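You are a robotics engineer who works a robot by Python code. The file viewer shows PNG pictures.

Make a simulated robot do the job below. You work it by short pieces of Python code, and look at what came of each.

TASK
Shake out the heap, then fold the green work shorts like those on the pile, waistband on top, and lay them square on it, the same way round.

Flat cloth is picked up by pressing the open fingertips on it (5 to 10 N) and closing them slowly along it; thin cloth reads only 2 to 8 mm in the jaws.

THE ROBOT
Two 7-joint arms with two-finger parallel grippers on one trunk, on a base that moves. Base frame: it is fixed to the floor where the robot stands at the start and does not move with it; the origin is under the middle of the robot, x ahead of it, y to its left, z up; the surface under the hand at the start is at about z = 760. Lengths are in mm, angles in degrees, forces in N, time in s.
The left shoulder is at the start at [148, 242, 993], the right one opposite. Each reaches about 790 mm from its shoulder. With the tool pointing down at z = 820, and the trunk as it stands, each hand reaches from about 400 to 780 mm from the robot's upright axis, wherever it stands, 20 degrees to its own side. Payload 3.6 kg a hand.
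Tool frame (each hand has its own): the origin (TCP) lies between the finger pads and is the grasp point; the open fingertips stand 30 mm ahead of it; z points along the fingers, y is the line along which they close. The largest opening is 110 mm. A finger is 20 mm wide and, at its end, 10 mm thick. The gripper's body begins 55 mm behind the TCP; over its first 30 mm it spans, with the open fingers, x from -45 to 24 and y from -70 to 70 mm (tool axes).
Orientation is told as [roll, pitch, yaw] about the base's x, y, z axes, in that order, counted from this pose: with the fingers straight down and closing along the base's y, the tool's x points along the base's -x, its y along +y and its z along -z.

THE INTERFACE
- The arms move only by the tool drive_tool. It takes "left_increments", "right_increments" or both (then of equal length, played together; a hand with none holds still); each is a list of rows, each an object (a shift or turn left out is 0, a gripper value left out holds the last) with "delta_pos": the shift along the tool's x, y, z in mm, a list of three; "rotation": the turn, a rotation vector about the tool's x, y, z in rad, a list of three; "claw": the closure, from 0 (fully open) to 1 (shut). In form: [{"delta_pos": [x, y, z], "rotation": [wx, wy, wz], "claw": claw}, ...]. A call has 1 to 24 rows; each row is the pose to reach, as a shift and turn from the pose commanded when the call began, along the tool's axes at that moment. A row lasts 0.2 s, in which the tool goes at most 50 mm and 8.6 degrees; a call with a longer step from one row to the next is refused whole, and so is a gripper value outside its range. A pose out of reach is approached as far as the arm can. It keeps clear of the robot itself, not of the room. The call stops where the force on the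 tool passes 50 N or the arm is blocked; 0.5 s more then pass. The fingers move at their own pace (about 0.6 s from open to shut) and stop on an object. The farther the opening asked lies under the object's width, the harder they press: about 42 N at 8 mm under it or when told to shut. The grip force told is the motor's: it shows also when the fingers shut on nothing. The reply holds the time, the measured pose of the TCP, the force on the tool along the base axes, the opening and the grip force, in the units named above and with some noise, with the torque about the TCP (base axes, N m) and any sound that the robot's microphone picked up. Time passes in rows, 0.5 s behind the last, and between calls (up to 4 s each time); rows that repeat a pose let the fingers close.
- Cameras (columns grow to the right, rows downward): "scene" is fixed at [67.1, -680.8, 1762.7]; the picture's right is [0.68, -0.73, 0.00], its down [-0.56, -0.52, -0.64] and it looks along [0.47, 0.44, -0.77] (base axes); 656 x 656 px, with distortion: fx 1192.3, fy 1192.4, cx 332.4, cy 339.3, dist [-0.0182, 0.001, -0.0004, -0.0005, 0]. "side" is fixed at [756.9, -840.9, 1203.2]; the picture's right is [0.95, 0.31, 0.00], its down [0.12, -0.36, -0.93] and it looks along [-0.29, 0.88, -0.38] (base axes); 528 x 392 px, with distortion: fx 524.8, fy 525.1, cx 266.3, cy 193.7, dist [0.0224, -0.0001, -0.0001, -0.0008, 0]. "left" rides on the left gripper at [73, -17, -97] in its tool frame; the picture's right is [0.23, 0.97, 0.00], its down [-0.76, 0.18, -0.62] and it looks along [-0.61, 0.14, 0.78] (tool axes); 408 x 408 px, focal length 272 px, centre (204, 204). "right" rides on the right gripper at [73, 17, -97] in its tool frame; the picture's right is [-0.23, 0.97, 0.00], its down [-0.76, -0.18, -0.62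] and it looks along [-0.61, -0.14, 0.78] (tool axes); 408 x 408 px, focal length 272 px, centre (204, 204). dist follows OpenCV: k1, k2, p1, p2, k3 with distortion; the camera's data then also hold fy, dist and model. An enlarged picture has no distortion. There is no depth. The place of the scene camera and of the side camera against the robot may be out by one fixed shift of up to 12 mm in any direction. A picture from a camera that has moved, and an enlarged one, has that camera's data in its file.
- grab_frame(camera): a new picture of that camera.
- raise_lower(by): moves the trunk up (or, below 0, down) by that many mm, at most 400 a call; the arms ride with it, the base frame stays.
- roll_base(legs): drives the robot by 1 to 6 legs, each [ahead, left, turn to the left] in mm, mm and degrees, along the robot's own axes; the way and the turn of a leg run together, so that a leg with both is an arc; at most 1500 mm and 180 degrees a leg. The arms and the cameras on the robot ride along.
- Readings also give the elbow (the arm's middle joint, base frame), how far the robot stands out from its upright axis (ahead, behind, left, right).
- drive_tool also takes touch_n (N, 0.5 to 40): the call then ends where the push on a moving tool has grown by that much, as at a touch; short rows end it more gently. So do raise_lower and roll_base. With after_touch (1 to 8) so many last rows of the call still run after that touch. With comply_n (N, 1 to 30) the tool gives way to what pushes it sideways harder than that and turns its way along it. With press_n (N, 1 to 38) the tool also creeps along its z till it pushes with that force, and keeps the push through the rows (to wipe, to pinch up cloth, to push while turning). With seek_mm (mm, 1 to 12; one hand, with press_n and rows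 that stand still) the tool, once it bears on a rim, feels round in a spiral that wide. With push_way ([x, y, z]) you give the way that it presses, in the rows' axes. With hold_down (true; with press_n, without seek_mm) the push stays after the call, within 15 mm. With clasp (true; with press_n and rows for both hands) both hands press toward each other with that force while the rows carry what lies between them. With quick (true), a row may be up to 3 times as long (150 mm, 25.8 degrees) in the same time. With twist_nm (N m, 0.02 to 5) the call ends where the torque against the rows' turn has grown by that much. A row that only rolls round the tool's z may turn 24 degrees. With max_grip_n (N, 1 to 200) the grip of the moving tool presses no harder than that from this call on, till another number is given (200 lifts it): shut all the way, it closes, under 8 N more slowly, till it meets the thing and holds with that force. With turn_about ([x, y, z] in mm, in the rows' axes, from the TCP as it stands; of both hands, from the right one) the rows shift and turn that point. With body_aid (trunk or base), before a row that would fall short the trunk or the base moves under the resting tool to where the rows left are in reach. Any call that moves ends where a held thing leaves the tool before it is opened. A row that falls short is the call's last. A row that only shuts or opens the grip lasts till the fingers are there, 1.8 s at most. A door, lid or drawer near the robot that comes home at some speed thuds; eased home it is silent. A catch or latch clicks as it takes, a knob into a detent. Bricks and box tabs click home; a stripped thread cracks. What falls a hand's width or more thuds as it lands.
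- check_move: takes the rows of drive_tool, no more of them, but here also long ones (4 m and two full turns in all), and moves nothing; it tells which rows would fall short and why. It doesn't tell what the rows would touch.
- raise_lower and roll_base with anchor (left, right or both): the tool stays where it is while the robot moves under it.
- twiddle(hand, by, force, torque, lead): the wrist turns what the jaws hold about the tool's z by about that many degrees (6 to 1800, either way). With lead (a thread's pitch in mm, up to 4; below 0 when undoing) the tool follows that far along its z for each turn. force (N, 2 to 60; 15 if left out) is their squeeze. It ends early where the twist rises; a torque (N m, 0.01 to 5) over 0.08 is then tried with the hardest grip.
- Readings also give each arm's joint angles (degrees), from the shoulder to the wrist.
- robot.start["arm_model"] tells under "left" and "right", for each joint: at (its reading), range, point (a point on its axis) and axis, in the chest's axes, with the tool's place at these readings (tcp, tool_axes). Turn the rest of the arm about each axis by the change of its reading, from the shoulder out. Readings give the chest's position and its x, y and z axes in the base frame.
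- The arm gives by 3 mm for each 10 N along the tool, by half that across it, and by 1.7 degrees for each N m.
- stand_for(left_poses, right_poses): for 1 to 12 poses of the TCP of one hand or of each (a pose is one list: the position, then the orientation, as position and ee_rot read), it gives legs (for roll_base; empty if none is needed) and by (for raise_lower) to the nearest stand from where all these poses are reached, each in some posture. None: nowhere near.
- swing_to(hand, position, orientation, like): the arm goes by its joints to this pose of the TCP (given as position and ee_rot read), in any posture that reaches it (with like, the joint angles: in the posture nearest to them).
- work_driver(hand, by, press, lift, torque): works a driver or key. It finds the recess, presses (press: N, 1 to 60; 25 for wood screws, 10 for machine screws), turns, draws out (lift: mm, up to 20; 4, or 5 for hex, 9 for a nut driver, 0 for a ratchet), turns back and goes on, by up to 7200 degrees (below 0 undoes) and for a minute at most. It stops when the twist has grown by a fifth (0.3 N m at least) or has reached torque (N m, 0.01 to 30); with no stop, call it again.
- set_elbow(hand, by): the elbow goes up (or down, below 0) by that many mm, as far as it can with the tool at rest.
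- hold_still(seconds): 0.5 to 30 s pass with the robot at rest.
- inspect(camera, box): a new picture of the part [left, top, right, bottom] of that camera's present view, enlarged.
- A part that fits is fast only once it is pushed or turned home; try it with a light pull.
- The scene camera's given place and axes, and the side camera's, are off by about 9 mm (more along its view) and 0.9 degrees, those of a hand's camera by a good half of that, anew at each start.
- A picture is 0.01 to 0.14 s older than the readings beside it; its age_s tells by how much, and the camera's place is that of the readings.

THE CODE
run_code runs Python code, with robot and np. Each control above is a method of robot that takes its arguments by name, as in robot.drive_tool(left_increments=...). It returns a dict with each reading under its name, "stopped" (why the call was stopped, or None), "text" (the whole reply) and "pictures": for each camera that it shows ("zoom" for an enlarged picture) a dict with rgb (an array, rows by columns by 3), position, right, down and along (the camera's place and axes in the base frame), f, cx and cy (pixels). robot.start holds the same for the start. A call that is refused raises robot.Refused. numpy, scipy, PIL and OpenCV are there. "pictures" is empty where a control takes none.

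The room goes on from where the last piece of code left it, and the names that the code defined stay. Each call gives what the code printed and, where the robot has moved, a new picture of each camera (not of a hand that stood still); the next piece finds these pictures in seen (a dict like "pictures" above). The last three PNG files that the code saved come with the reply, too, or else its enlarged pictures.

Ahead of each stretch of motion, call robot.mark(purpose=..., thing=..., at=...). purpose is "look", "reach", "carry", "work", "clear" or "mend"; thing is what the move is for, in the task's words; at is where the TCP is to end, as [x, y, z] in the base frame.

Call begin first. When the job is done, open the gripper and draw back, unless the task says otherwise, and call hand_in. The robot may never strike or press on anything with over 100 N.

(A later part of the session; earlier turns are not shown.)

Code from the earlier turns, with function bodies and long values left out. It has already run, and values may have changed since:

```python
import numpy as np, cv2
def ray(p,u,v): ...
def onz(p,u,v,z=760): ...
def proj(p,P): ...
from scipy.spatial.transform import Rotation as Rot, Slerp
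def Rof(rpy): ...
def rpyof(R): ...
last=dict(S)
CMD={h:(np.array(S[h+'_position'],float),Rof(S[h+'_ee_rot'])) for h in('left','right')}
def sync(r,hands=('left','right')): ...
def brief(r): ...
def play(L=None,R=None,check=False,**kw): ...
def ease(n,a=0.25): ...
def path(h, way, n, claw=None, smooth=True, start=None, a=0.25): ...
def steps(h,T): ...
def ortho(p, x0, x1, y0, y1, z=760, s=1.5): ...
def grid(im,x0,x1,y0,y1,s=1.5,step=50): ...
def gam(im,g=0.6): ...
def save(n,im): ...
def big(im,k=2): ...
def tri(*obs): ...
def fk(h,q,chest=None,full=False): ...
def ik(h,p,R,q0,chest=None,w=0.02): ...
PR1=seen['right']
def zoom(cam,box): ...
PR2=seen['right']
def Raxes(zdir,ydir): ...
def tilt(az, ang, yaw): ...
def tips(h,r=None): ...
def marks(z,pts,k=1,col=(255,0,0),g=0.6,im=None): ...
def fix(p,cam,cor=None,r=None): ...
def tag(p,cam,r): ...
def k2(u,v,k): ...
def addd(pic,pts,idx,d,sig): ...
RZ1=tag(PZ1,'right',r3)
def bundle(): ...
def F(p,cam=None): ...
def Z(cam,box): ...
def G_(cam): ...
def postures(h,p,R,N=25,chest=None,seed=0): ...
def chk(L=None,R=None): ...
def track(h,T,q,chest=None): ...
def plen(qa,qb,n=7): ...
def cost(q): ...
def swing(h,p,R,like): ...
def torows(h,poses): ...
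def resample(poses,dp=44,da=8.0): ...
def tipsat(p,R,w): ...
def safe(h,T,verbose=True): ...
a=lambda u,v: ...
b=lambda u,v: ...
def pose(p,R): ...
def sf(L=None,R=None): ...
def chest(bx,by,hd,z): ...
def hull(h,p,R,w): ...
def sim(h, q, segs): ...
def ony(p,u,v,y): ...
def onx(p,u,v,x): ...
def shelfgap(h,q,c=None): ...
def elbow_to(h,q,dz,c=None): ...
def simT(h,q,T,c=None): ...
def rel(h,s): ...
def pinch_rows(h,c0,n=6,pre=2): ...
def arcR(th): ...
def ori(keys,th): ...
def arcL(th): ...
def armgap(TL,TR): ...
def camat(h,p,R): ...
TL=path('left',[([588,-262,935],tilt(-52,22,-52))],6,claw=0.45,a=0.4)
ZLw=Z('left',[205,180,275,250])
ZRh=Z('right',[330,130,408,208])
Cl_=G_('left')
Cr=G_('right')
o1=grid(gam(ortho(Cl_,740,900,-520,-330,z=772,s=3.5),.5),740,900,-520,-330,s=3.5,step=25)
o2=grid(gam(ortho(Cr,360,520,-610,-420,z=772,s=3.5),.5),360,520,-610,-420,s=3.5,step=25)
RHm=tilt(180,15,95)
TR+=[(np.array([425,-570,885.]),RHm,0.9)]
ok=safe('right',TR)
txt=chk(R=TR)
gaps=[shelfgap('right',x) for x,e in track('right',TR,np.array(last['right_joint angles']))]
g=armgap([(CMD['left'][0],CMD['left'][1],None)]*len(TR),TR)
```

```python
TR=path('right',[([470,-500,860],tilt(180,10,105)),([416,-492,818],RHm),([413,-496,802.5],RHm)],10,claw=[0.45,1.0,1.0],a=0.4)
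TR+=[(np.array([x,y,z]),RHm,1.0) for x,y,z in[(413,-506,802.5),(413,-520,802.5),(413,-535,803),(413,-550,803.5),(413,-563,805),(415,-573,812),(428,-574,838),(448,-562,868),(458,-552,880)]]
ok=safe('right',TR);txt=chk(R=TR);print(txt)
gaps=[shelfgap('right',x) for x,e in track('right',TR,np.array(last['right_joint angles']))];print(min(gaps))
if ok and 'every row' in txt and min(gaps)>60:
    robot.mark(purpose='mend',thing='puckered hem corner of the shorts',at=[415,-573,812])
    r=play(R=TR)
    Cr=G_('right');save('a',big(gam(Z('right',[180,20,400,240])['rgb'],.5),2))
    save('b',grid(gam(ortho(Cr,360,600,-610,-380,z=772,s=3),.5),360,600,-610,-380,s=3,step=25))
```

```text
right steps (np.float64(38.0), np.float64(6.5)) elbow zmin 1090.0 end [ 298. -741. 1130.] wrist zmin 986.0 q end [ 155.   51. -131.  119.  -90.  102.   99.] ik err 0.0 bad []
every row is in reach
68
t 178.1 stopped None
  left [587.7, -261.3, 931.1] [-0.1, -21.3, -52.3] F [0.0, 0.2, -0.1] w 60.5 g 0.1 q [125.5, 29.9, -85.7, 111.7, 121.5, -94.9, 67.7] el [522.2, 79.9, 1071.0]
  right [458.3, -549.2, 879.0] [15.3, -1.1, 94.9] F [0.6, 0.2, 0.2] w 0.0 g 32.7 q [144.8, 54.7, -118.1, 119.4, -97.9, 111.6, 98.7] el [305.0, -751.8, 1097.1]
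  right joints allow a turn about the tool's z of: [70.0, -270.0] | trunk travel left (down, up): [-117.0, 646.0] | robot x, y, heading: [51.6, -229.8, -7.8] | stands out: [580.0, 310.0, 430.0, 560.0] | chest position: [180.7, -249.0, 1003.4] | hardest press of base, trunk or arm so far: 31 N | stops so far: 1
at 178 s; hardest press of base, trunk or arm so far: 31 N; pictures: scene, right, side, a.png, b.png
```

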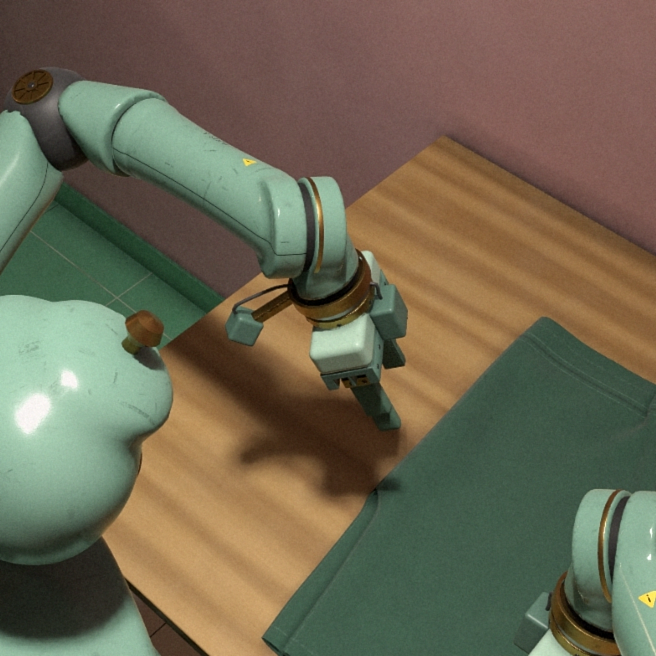

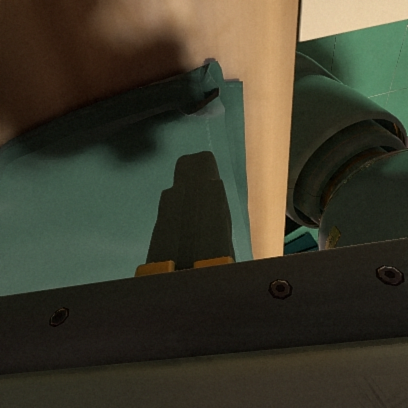

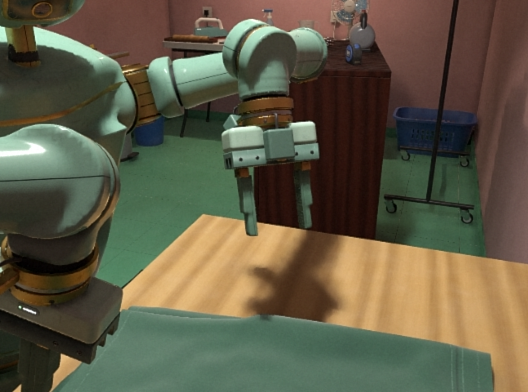

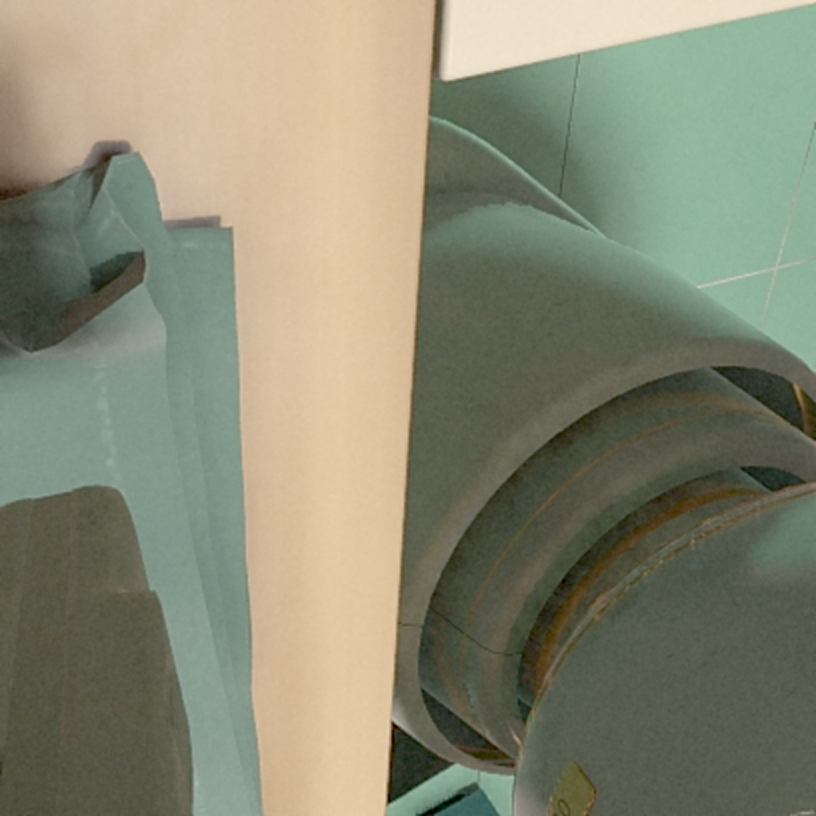

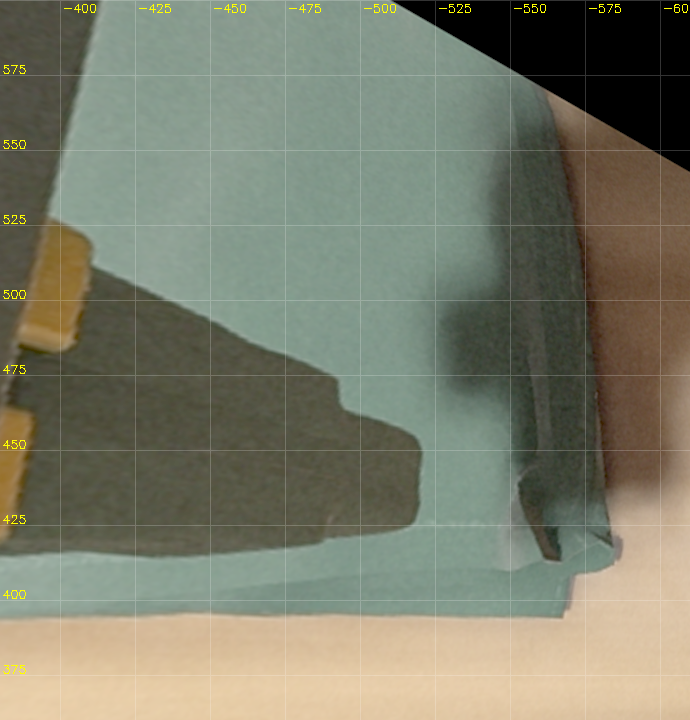

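```python
RWs=tilt(0,35,95)
TR=path('right',[([620,-480,890],tilt(0,8,95)),([800,-395,845],RWs),([836,-385,806],RWs)],15,claw=1.0,a=0.3)
TR+=[(np.array([x,y,z]),RWs,1.0) for x,y,z in[(836,-395,805),(836,-408,805),(836,-421,805),(836,-434,805.5),(836,-447,806),(836,-459,809),(833,-468,825),(820,-480,850)]]
ok=safe('right',TR);txt=chk(R=TR);print(txt)
g=armgap([(CMD['left'][0],CMD['left'][1],None)]*len(TR),TR);print(g)
if ok and 'every row' in txt and min(g)>185:
    robot.mark(purpose='mend',thing='rolled waistband end of the shorts',at=[836,-459,809])
    r=play(R=TR)
    Cr=G_('right');save('a',big(gam(Z('left',[190,160,290,260])['rgb'],.5),2));save('b',big(gam(Cr['rgb'],.45),2))
```

```text
right steps (np.float64(39.2), np.float64(4.9)) elbow zmin 1003.0 end [ 453. -609. 1034.] wrist zmin 961.0 q end [ 119.   19. -105.   61. -116.   64.  108.] ik err 0.0 bad []
every row is in reach
[316, 306, 293, 277, 260, 246, 234, 223, 212, 203, 196, 195, 200, 203, 203, 212, 223, 234, 244, 255, 264, 270, 276]
t 183.2 stopped None
  left [588.0, -261.0, 930.9] [-0.1, -21.3, -52.3] F [0.4, 0.5, -0.1] w 60.5 g 0.1 q [125.7, 29.9, -85.6, 111.7, 121.6, -94.9, 67.8] el [522.2, 80.2, 1069.9]
  right [819.8, -476.8, 847.4] [-34.6, 3.1, 94.1] F [0.1, 0.7, -0.5] w 0.0 g 32.5 q [119.7, 19.1, -105.9, 61.7, -116.3, 64.0, 108.8] el [454.0, -606.7, 1033.7]
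  right joints allow a turn about the tool's z of: [70.0, -280.0] | trunk travel left (down, up): [-117.0, 646.0] | robot x, y, heading: [51.6, -229.8, -7.8] | stands out: [820.0, 310.0, 430.0, 400.0] | chest position: [181.1, -248.8, 1002.3] | hardest press of base, trunk or arm so far: 31 N | stops so far: 1
at 183 s; hardest press of base, trunk or arm so far: 31 N; pictures: scene, right, side, a.png, b.png
```

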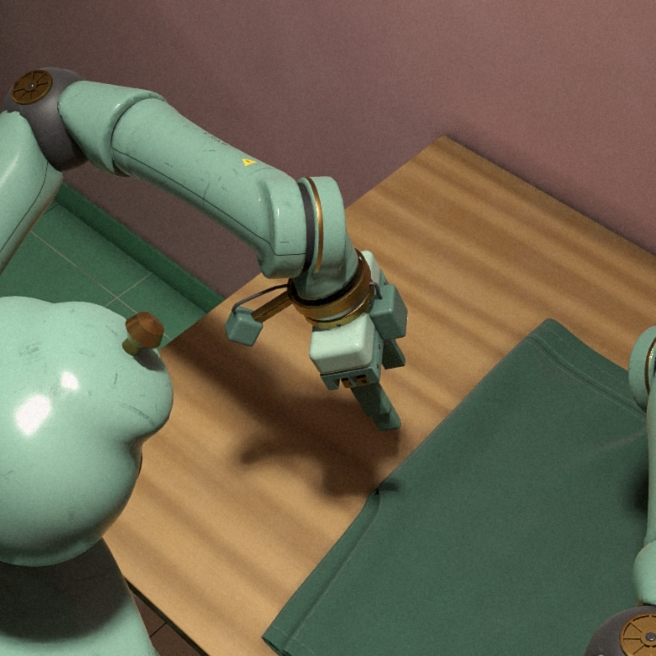

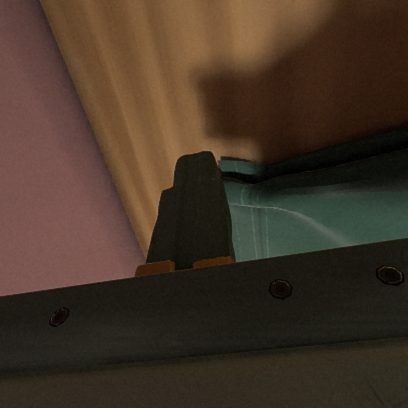

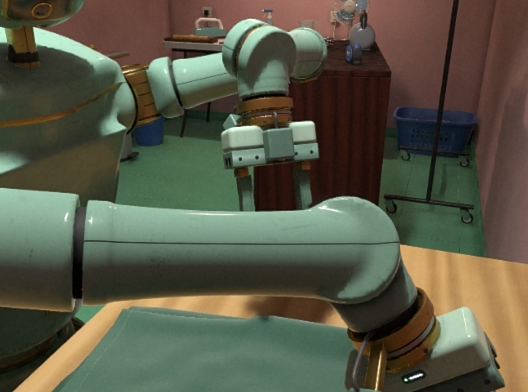

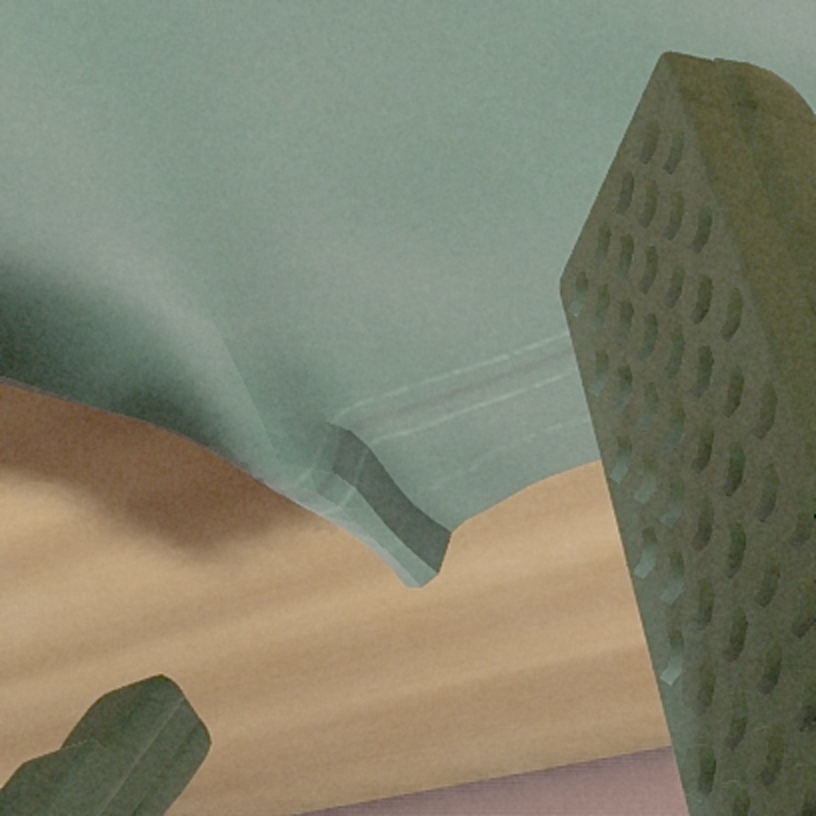

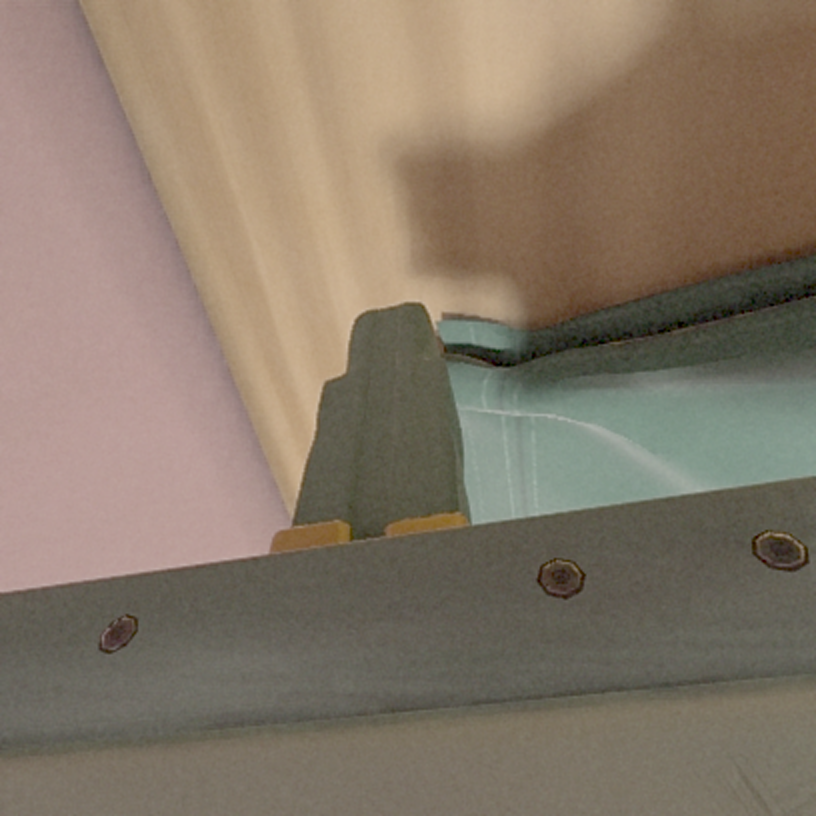

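```python
Z1=F(RZ1)
zt=798.
S0=onz(Z1,*k2(741,170,2),zt);S1=onz(Z1,*k2(726,631,2),zt);O0=onz(Z1,*k2(49,207,2),zt);O1=onz(Z1,*k2(384,648,2),zt);LG=onz(Z1,*k2(169,562,2),zt-3)
print(S0.round(),S1.round(),O0.round(),O1.round(),LG.round())
u1=(S1-S0)/np.linalg.norm(S1-S0);v1=(O0-S0)/np.linalg.norm(O0-S0)
print('spine az',np.degrees(np.arctan2(u1[1],u1[0])).round(1),'fold az',np.degrees(np.arctan2(v1[1],v1[0])).round(1),np.linalg.norm(S1-S0).round(),np.linalg.norm(O0-S0).round())
AZ=-12.5;U=np.array([np.cos(np.radians(AZ)),np.sin(np.radians(AZ)),0]);V=np.array([U[1],-U[0],0])
for n,X in(('S1',S1),('O0',O0),('O1',O1),('LG',LG)): print(n,((X-S0)@U).round(),((X-S0)@V).round())
def PP(d,v,z): X=S0+U*d+V*v;X[2]=z;return X
def RP(h,t): return tilt(AZ,t,AZ+(-90 if h=='left' else 90))
def sim2(h,q,segs):
    for (p0,Ra,c0),(p1,Rb,c1) in zip(segs[:-1],segs[1:]):
        em=0;zm=1e9;sg=1e9;ym=0
        for s in np.linspace(0,1,7)[1:]:
            c=chest(*(np.array(c0)*(1-s)+np.array(c1)*s));R=Slerp([0,1],Rot.from_matrix([Ra,Rb]))(s).as_matrix()
            q,e=ik(h,np.array(p0)*(1-s)+np.array(p1)*s,R,q,c,w=0.05);em=max(em,e);el=fk(h,q,c,full=True)[2][3];zm=min(zm,el[2]);sg=min(sg,shelfgap(h,q,c))
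        print('  ',h,np.round(p1),q.round(),'err',round(em,1),'el',el.round(),'zmin',round(zm),'shelf',sg)
    return q
c0=(52,-230,-7.8,1003)
for c1 in((90,-305,-24,1003),(100,-300,-18,1003)):
    print(c1)
    for h,y,v in(('left',-285,15),('right',-522,252)):
        Rg=Rof([0,0,-88.5 if h=='left' else 91.5]);Rl=tilt(1.5,50,-88.5 if h=='left' else 91.5)
        sim2(h,np.array(last[h+'_joint angles']),[(CMD[h][0],CMD[h][1],c0),([588,y,797],Rg,c0),([620,y,1100],Rl,c0),(PP(100,v,1100),RP(h,65),c1),(PP(255,v,1060),RP(h,78),c1),(PP(120,v,930),RP(h,68),c1),(PP(-4,v,830),RP(h,55),c1)])
```

```text
[ 578. -571.  798.] [ 842. -624.  798.] [ 512. -833.  798.] [ 796. -810.  798.] [ 702. -892.  795.]
spine az -11.4 fold az -104.1 269.0 271.0
S1 269.0 -5.0
O0 -8.0 271.0
O1 265.0 186.0
LG 190.0 286.0
(90, -305, -24, 1003)
   left [ 588 -285  797] [ 111.   15.  -92.   95.  124. -107.   33.] err 0.0 el [545.   1. 997.] zmin 997 shelf 606
   left [ 620 -285 1100] [ 148.   13.  -88.  100.  119. -122.   44.] err 0.0 el [ 483.   -2. 1184.] zmin 1036 shelf 530
   left [ 673. -607. 1100.] [ 140.   -1.  -91.   80.   93. -116.   37.] err 0.0 el [ 558. -287. 1149.] zmin 1149 shelf 359
   left [ 824. -641. 1060.] [ 129.   -6. -102.   52.   59.  -81.   18.] err 0.0 el [ 567. -321. 1086.] zmin 1086 shelf 376
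   left [ 692. -612.  930.] [ 125.   -1. -104.   88.   74. -111.   52.] err 0.0 el [ 589. -299. 1063.] zmin 1063 shelf 373
   left [ 571. -585.  830.] [ 121.   -7. -109.  103.   92. -122.   76.] err 0.0 el [ 573. -329. 1043.] zmin 1043 shelf 314
   right [ 588 -522  797] [ 128.   42. -115.  102. -106.   89.  110.] err 0.0 el [ 380. -710. 1058.] zmin 1044 shelf 157
   right [ 620 -522 1100] [ 155.   52. -100.  112. -120.   85.  120.] err 0.0 el [ 293. -736. 1142.] zmin 1078 shelf 95
   right [ 622. -839. 1100.] [ 143.   56.  -98.  100. -126.   60.  117.] err 0.0 el [ 186. -877. 1098.] zmin 1098 shelf -33
   right [ 773. -872. 1060.] [ 124.   35.  -94.   66. -134.   32.  127.] err 0.0 el [ 305. -837. 1056.] zmin 1056 shelf -22
   right [ 641. -843.  930.] [ 116.   59.  -96.  107. -157.   47.  143.] err 0.0 el [ 193. -892. 1010.] zmin 1010 shelf -11
   right [ 520. -816.  830.] [ 111.   75. -102.  128. -162.   54.  143.] err 0.0 el [ 108. -899.  990.] zmin 990 shelf -17
(100, -300, -18, 1003)
   left [ 588 -285  797] [ 111.   15.  -92.   95.  124. -107.   33.] err 0.0 el [545.   1. 997.] zmin 997 shelf 606
   left [ 620 -285 1100] [ 148.   13.  -88.  100.  119. -122.   44.] err 0.0 el [ 483.   -2. 1184.] zmin 1036 shelf 530
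   left [ 673. -607. 1100.] [ 140.  -12.  -89.   70.   90. -111.   31.] err 0.0 el [ 535. -284. 1144.] zmin 1144 shelf 359
   left [ 824. -641. 1060.] [ 128.  -23. -103.   32.   60.  -71.    9.] err 0.1 el [ 525. -338. 1070.] zmin 1070 shelf 376
   left [ 692. -612.  930.] [ 125.  -12. -105.   79.   73. -105.   47.] err 0.0 el [ 565. -294. 1063.] zmin 1063 shelf 373
   left [ 571. -585.  830.] [ 122.  -17. -108.   94.   89. -117.   70.] err 0.0 el [ 553. -316. 1041.] zmin 1041 shelf 314
   right [ 588 -522  797] [ 128.   42. -115.  102. -106.   89.  110.] err 0.0 el [ 380. -710. 1058.] zmin 1044 shelf 157
   right [ 620 -522 1100] [ 155.   52. -100.  112. -120.   85.  120.] err 0.0 el [ 293. -736. 1142.] zmin 1078 shelf 95
   right [ 622. -839. 1100.] [ 148.   68. -101.  106. -126.   65.  113.] err 0.0 el [ 193. -877. 1079.] zmin 1079 shelf -13
   right [ 773. -872. 1060.] [ 127.   49.  -97.   77. -138.   34.  130.] err 0.0 el [ 306. -850. 1056.] zmin 1056 shelf -4
   right [ 641. -843.  930.] [ 120.   73. -100.  113. -157.   46.  143.] err 0.0 el [ 192. -888. 1011.] zmin 1011 shelf 0
   right [ 520. -816.  830.] [ 115.   89. -107.  133. -160.   51.  140.] err 0.0 el [ 101. -882.  990.] zmin 990 shelf -17
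at 183 s; hardest press of base, trunk or arm so far: 31 N; pictures: none, as the robot has not moved
```

```python
def family(h,p,R,c,q0):
    q,e=ik(h,p,R,q0,c,w=0.02)
    if e>1: return []
    out=[]
    for k in range(7):
        pp,RR_,pts=fk(h,q,c,full=True)
        if np.linalg.norm(pp-p)>2: break
        out.append((q.copy(),pts[3].copy(),shelfgap(h,q,c)))
        q=elbow_to(h,q,40,c)
    return out
qe=np.array([111,75,-102,128,-150,54,140.])
for c1 in((90,-305,-24,1003),(100,-270,-22,1003),(100,-250,-26,1003),(105,-300,-15,1003)):
  for t in(55,35):
    fam=family('right',PP(-4,252,830),RP('right',t),chest(*c1),qe)
    print(c1,t,[(e.round().tolist(),g) for q,e,g in fam[::2]],fam[-1][0].round() if fam else None)
```

```text
(90, -305, -24, 1003) 55 [([108.0, -899.0, 989.0], -12), ([121.0, -897.0, 1039.0], -59)] [ 140.   70. -135.  128. -164.   48.  157.]
(90, -305, -24, 1003) 35 [([146.0, -899.0, 1012.0], -29), ([160.0, -883.0, 1092.0], -48), ([166.0, -876.0, 1109.0], -43), ([167.0, -876.0, 1110.0], -42)] [ 155.   56. -147.  120. -123.   46.  137.]
(100, -270, -22, 1003) 55 [([94.0, -858.0, 990.0], -11), ([104.0, -858.0, 1029.0], -49), ([106.0, -858.0, 1030.0], -50), ([107.0, -858.0, 1031.0], -51)] [ 152.   78. -147.  126. -158.   41.  150.]
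(100, -270, -22, 1003) 35 [([134.0, -863.0, 1005.0], -25), ([145.0, -853.0, 1076.0], -55), ([146.0, -853.0, 1077.0], -54), ([147.0, -852.0, 1077.0], -53)] [ 157.   67. -147.  118. -120.   50.  123.]
(100, -250, -26, 1003) 55 [([90.0, -843.0, 991.0], -12), ([111.0, -839.0, 1058.0], -70), ([112.0, -839.0, 1059.0], -70), ([112.0, -839.0, 1060.0], -70)] [ 149.   68. -147.  120. -158.   34.  159.]
(100, -250, -26, 1003) 35 [([130.0, -845.0, 1009.0], -29), ([146.0, -831.0, 1089.0], -56), ([150.0, -827.0, 1100.0], -51), ([151.0, -827.0, 1100.0], -51)] [ 153.   58. -147.  111. -112.   42.  122.]
(105, -300, -15, 1003) 55 [([98.0, -872.0, 990.0], -11), ([112.0, -873.0, 1040.0], -60)] [  39.  101.  -37.  135. -164.   42.  156.]
(105, -300, -15, 1003) 35 [([138.0, -882.0, 995.0], -15), ([140.0, -882.0, 1004.0], -23)] [ 165.   88. -147.  128. -133.   70.  115.]
at 183 s; hardest press of base, trunk or arm so far: 31 N; pictures: none, as the robot has not moved
```

```python
def chest(bx,by,hd,z):
    pit=21.1+(1003-z)*13.2/200;off=4+350*np.sin(np.radians(pit))
    Rz=Rot.from_euler('z',hd,degrees=True).as_matrix();C=Rz@Rot.from_euler('y',pit,degrees=True).as_matrix()
    return {'chest position':np.array([bx,by,0])+Rz@np.array([off,0,0])+[0,0,z],'chest axes':C.T}
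def RP(h,t,daz=0): return tilt(AZ+daz,t,AZ+(-90 if h=='left' else 90))
for c1,tend in(((52,-270,-22,900),45),((55,-285,-20,900),35),((55,-250,-25,915),40)):
    print(c1);c0b=(52,-230,-7.8,c1[3])
    for h,y,v in(('left',-285,15),('right',-522,252)):
        Rg=Rof([0,0,-88.5 if h=='left' else 91.5]);Rl=tilt(1.5,55,-88.5 if h=='left' else 91.5)
        sim2(h,np.array(last[h+'_joint angles']),[(CMD[h][0],CMD[h][1],c0),([588,y,797],Rg,c0b),([690,y,1090],Rl,c0b),(PP(230,v,1090),RP(h,72),c1),(PP(255,v,1050),RP(h,72),c1),(PP(120,v,930),RP(h,58),c1),(PP(-2,v,830),RP(h,tend),c1)])
```

```text
(52, -270, -22, 900)
   left [ 588 -285  797] [ 131.   16.  -87.  100.  141. -115.   42.] err 0.0 el [573.   3. 961.] zmin 961 shelf 606
   left [ 690 -285 1090] [ 156.   10.  -79.   82.  116. -129.   31.] err 0.0 el [ 513.  -23. 1086.] zmin 997 shelf 565
   left [ 800. -635. 1090.] [146. -23. -90.  18.  73. -75. -13.] err 22.5 el [ 483. -344. 1023.] zmin 1023 shelf 451
   left [ 824. -641. 1050.] [141. -23. -90.  16.  68. -70. -13.] err 23.8 el [ 493. -348. 1001.] zmin 1001 shelf 454
   left [ 692. -612.  930.] [ 139.   -8.  -91.   68.   87. -108.   29.] err 8.8 el [ 551. -289.  999.] zmin 999 shelf 383
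   left [ 573. -585.  830.] [ 139.   -8.  -96.   90.  106. -116.   55.] err 0.0 el [ 551. -290.  998.] zmin 998 shelf 322
   right [ 588 -522  797] [ 148.   46. -110.  108. -102.  103.  107.] err 0.0 el [ 383. -726. 1000.] zmin 1000 shelf 179
   right [ 690 -522 1090] [ 165.   43.  -96.   93. -117.   87.  110.] err 0.0 el [ 347. -706. 1071.] zmin 1017 shelf 147
   right [ 748. -867. 1090.] [ 144.   31.  -88.   47. -110.   53.   87.] err 0.0 el [ 319. -782. 1017.] zmin 1017 shelf 89
   right [ 773. -872. 1050.] [ 139.   28.  -87.   43. -109.   48.   87.] err 0.0 el [ 336. -778.  996.] zmin 996 shelf 97
   right [ 641. -843.  930.] [ 141.   57.  -96.   95. -124.   61.  110.] err 0.0 el [ 207. -859.  963.] zmin 963 shelf 46
   right [ 522. -817.  830.] [ 141.   75. -101.  120. -128.   71.  112.] err 0.0 el [ 117. -874.  927.] zmin 927 shelf 38
(55, -285, -20, 900)
   left [ 588 -285  797] [ 131.   16.  -87.  100.  141. -115.   42.] err 0.0 el [573.   3. 961.] zmin 961 shelf 606
   left [ 690 -285 1090] [ 156.   10.  -79.   82.  116. -129.   31.] err 0.0 el [ 513.  -23. 1086.] zmin 997 shelf 565
   left [ 800. -635. 1090.] [147. -23. -90.  20.  74. -76. -12.] err 20.5 el [ 487. -343. 1026.] zmin 1026 shelf 452
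   left [ 824. -641. 1050.] [142. -23. -90.  19.  68. -71. -12.] err 21.7 el [ 497. -347. 1004.] zmin 1004 shelf 455
   left [ 692. -612.  930.] [ 140.   -9.  -91.   69.   88. -107.   29.] err 7.0 el [ 551. -289. 1004.] zmin 1003 shelf 383
   left [ 573. -585.  830.] [ 139.   -8.  -93.   87.  114. -113.   48.] err 0.0 el [ 555. -286.  998.] zmin 998 shelf 336
   right [ 588 -522  797] [ 148.   46. -110.  108. -102.  103.  107.] err 0.0 el [ 383. -726. 1000.] zmin 1000 shelf 179
   right [ 690 -522 1090] [ 165.   43.  -96.   93. -117.   87.  110.] err 0.0 el [ 347. -706. 1071.] zmin 1017 shelf 147
   right [ 748. -867. 1090.] [ 146.   36.  -90.   55. -113.   54.   94.] err 0.0 el [ 315. -807. 1017.] zmin 1017 shelf 88
   right [ 773. -872. 1050.] [ 141.   34.  -90.   53. -114.   49.   95.] err 0.0 el [ 331. -805.  997.] zmin 997 shelf 90
   right [ 641. -843.  930.] [ 143.   61.  -97.   99. -126.   63.  113.] err 0.0 el [ 210. -873.  962.] zmin 962 shelf 49
   right [ 522. -817.  830.] [ 146.   74. -104.  118. -122.   83.  105.] err 0.0 el [ 145. -885.  939.] zmin 939 shelf 37
(55, -250, -25, 915)
   left [ 588 -285  797] [ 128.   16.  -88.  100.  139. -114.   41.] err 0.0 el [570.   3. 966.] zmin 966 shelf 606
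   left [ 690 -285 1090] [ 153.   11.  -80.   84.  114. -127.   31.] err 0.0 el [ 513.  -20. 1095.] zmin 1002 shelf 565
   left [ 800. -635. 1090.] [143. -23. -90.  15.  71. -74. -13.] err 19.6 el [ 481. -346. 1029.] zmin 1029 shelf 451
   left [ 824. -641. 1050.] [138. -23. -90.  13.  65. -69. -13.] err 21.7 el [ 490. -350. 1008.] zmin 1008 shelf 453
   left [ 692. -612.  930.] [ 135.   -7.  -90.   67.   85. -110.   30.] err 6.7 el [ 557. -290.  999.] zmin 999 shelf 383
   left [ 573. -585.  830.] [ 133.   -7.  -94.   87.  107. -118.   54.] err 0.0 el [ 560. -290.  991.] zmin 991 shelf 328
   right [ 588 -522  797] [ 145.   46. -111.  108. -103.  101.  107.] err 0.0 el [ 383. -725. 1009.] zmin 1009 shelf 175
   right [ 690 -522 1090] [ 162.   43.  -97.   95. -118.   85.  112.] err 0.0 el [ 345. -709. 1080.] zmin 1026 shelf 143
   right [ 748. -867. 1090.] [ 140.   23.  -84.   36. -104.   51.   78.] err 0.1 el [ 323. -748. 1024.] zmin 1024 shelf 84
   right [ 773. -872. 1050.] [ 135.   19.  -82.   28. -102.   46.   74.] err 0.0 el [ 345. -734. 1005.] zmin 1005 shelf 105
   right [ 641. -843.  930.] [ 135.   53.  -94.   89. -122.   57.  108.] err 0.1 el [ 202. -839.  971.] zmin 971 shelf 37
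   right [ 522. -817.  830.] [ 136.   68. -101.  112. -123.   71.  107.] err 0.0 el [ 122. -855.  949.] zmin 949 shelf 24
at 183 s; hardest press of base, trunk or arm so far: 31 N; pictures: none, as the robot has not moved
```

```python
def RP(h,t,daz=0): return tilt(AZ+daz,t,AZ+daz+(-90 if h=='left' else 90))
for c1,tend in(((68,-295,-25,925),52),((65,-295,-26,910),55)):
    print(c1);c0b=(52,-230,-7.8,c1[3])
    for h,y,v,dz in(('left',-285,15,-10),('right',-522,252,0)):
        Rg=Rof([0,0,-88.5 if h=='left' else 91.5]);Rl=tilt(1.5,55,-88.5 if h=='left' else 91.5)
        sim2(h,np.array(last[h+'_joint angles']),[(CMD[h][0],CMD[h][1],c0),([588,y,797],Rg,c0b),([690,y,1090],Rl,c0b),(PP(245,v,1090),RP(h,75,dz),c1),(PP(258,v,1050),RP(h,75,dz),c1),(PP(120,v,930),RP(h,64,dz/2),c1),(PP(60,v,875),RP(h,58),c1),(PP(-2,v,830),RP(h,tend),c1)])
```

```text
(68, -295, -25, 925)
   left [ 588 -285  797] [ 126.   16.  -89.  100.  137. -113.   40.] err 0.0 el [568.   3. 969.] zmin 969 shelf 606
   left [ 690 -285 1090] [ 152.   11.  -81.   85.  113. -126.   32.] err 0.0 el [ 512.  -17. 1101.] zmin 1005 shelf 565
   left [ 814. -639. 1090.] [140.  -2. -85.  50.  64. -77.  -6.] err 0.0 el [ 571. -305. 1043.] zmin 1043 shelf 485
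   left [ 827. -641. 1050.] [136.  -0. -88.  53.  61. -75.  -3.] err 0.0 el [ 582. -302. 1024.] zmin 1024 shelf 488
   left [ 692. -612.  930.] [ 133.    5.  -92.   90.   80. -112.   38.] err 0.0 el [ 600. -280. 1008.] zmin 1008 shelf 387
   left [ 634. -599.  875.] [ 134.    1.  -97.   97.   94. -122.   58.] err 0.0 el [ 589. -299. 1011.] zmin 1007 shelf 344
   left [ 573. -585.  830.] [ 136.   -3. -100.  104.  104. -124.   71.] err 0.0 el [ 578. -315. 1014.] zmin 1012 shelf 317
   right [ 588 -522  797] [ 143.   45. -112.  108. -103.  100.  108.] err 0.0 el [ 382. -724. 1015.] zmin 1015 shelf 171
   right [ 690 -522 1090] [ 161.   44.  -97.   96. -119.   84.  113.] err 0.0 el [ 343. -711. 1086.] zmin 1032 shelf 141
   right [ 763. -870. 1090.] [ 139.   28.  -88.   52. -115.   46.   99.] err 0.0 el [ 317. -809. 1029.] zmin 1029 shelf 70
   right [ 776. -873. 1050.] [ 135.   28.  -89.   54. -118.   41.  104.] err 0.0 el [ 322. -814. 1009.] zmin 1009 shelf 72
   right [ 641. -843.  930.] [ 134.   55.  -95.  102. -137.   55.  126.] err 0.0 el [ 199. -887.  974.] zmin 974 shelf 33
   right [ 582. -830.  875.] [ 132.   64.  -98.  116. -140.   59.  129.] err 0.0 el [ 155. -898.  958.] zmin 958 shelf 25
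   right [ 522. -817.  830.] [ 132.   72. -101.  127. -142.   63.  128.] err 0.0 el [ 111. -900.  943.] zmin 943 shelf 26
(65, -295, -26, 910)
   left [ 588 -285  797] [ 129.   16.  -88.  100.  140. -114.   42.] err 0.0 el [571.   3. 964.] zmin 964 shelf 606
   left [ 690 -285 1090] [ 154.   10.  -80.   84.  115. -127.   31.] err 0.0 el [ 513.  -21. 1092.] zmin 1000 shelf 565
   left [ 814. -639. 1090.] [142.  -0. -84.  50.  65. -79.  -7.] err 0.0 el [ 574. -308. 1034.] zmin 1034 shelf 485
   left [ 827. -641. 1050.] [138.   2. -86.  54.  62. -77.  -4.] err 0.0 el [ 587. -303. 1015.] zmin 1015 shelf 488
   left [ 692. -612.  930.] [ 136.    7.  -91.   91.   82. -114.   38.] err 0.0 el [ 604. -281. 1001.] zmin 1001 shelf 387
   left [ 634. -599.  875.] [ 138.    2.  -97.   98.   97. -123.   59.] err 0.0 el [ 591. -300. 1008.] zmin 1001 shelf 344
   left [ 573. -585.  830.] [ 140.   -2. -102.  107.  105. -125.   74.] err 0.0 el [ 576. -319. 1017.] zmin 1010 shelf 315
   right [ 588 -522  797] [ 146.   46. -111.  108. -103.  102.  107.] err 0.0 el [ 383. -725. 1006.] zmin 1006 shelf 176
   right [ 690 -522 1090] [ 163.   43.  -96.   95. -118.   86.  111.] err 0.0 el [ 345. -708. 1077.] zmin 1023 shelf 145
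   right [ 763. -870. 1090.] [ 141.   24.  -87.   48. -113.   47.   96.] err 0.0 el [ 322. -802. 1020.] zmin 1020 shelf 77
   right [ 776. -873. 1050.] [ 137.   25.  -88.   50. -116.   43.  100.] err 0.0 el [ 326. -808. 1000.] zmin 1000 shelf 80
   right [ 641. -843.  930.] [ 136.   53.  -95.  101. -136.   56.  125.] err 0.0 el [ 201. -888.  967.] zmin 967 shelf 39
   right [ 582. -830.  875.] [ 135.   62.  -97.  115. -138.   61.  127.] err 0.0 el [ 156. -899.  950.] zmin 950 shelf 33
   right [ 522. -817.  830.] [ 133.   71. -100.  128. -144.   63.  130.] err 0.0 el [ 107. -903.  931.] zmin 931 shelf 35
at 183 s; hardest press of base, trunk or arm so far: 31 N; pictures: none, as the robot has not moved
```

```python
ps=G_('scene');pd=G_('side');pl=G_('left');pr=G_('right')
o=grid(gam(ortho(ps,340,1000,-760,-150,z=768,s=1.5)),340,1000,-760,-150)
save('o',o)
save('a',np.hstack([big(gam(pl['rgb']),1.6),big(gam(pr['rgb']),1.6)]))
save('b',np.hstack([ps['rgb'],cv2.resize(pd['rgb'],(int(528*656/392),656))]))
```

```text
at 183 s; hardest press of base, trunk or arm so far: 31 N; pictures: o.png, a.png, b.png
```

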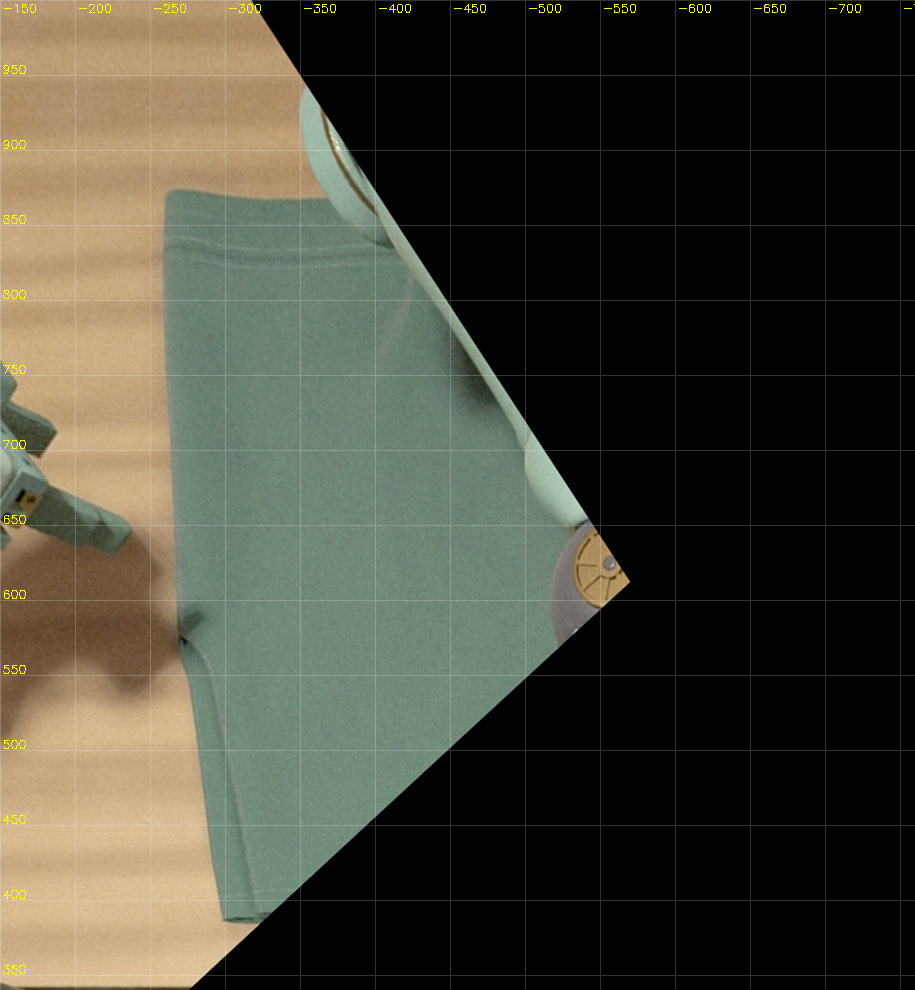

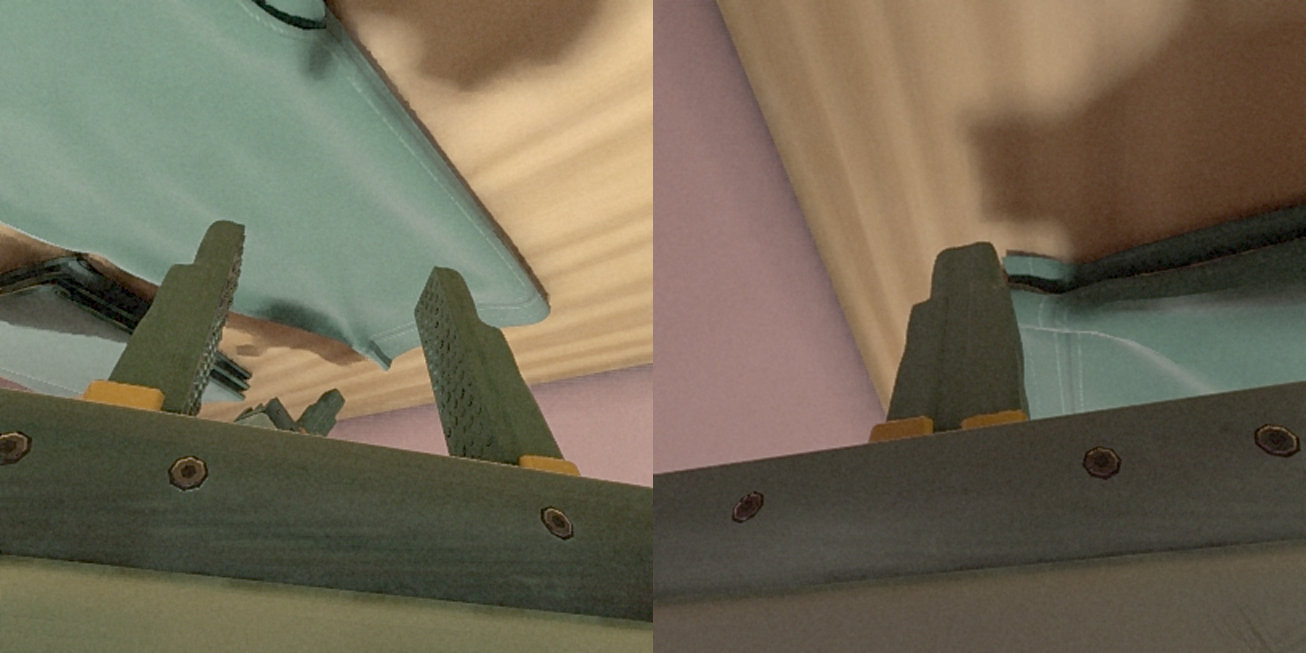

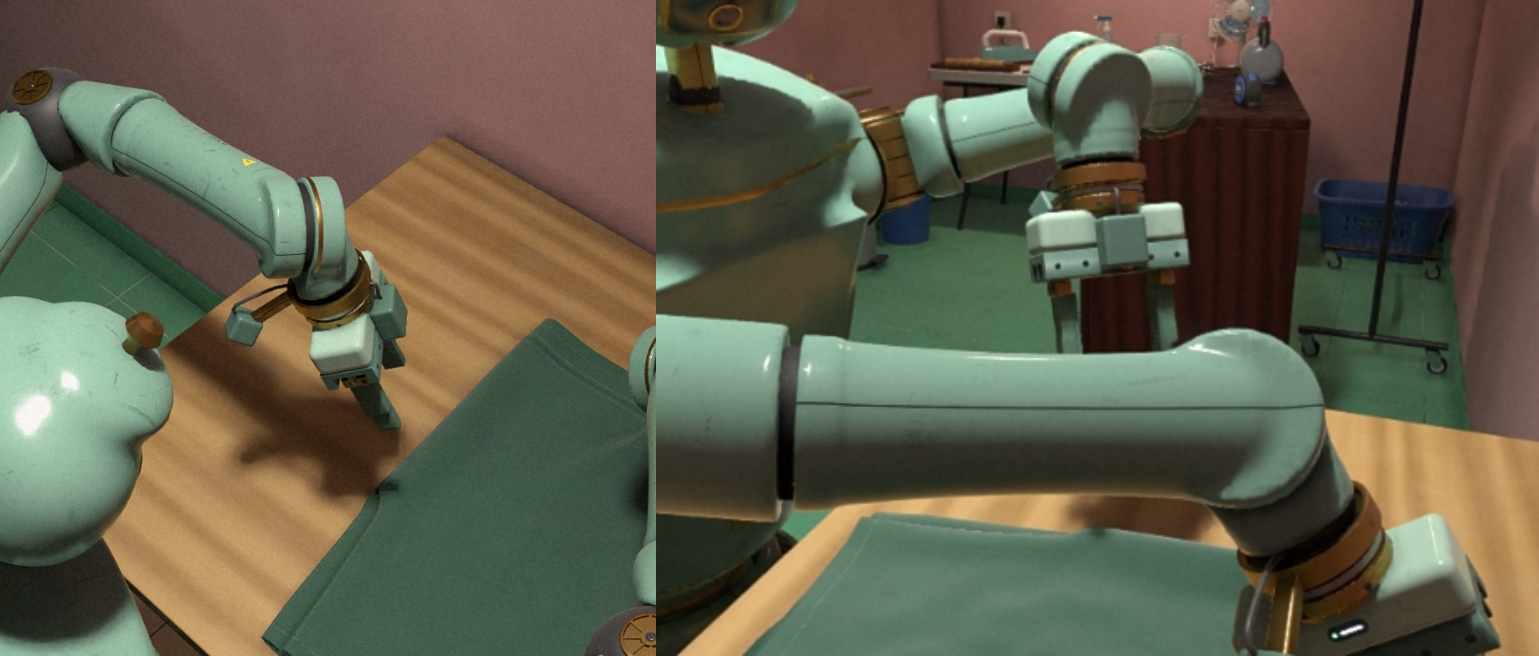

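```python
st=robot.start['pictures']
save('a',np.hstack([big(gam(PR1['rgb']),1.7),big(gam(PR2['rgb']),1.7)]))
save('b',np.hstack([big(gam(st['left']['rgb']),1.7),big(gam(st['right']['rgb']),1.7)]))
save('c',np.hstack([gam(st['scene']['rgb']),cv2.resize(gam(st['side']['rgb']),(int(528*656/392),656))]))
```

```text
at 183 s; hardest press of base, trunk or arm so far: 31 N; pictures: a.png, b.png, c.png
```

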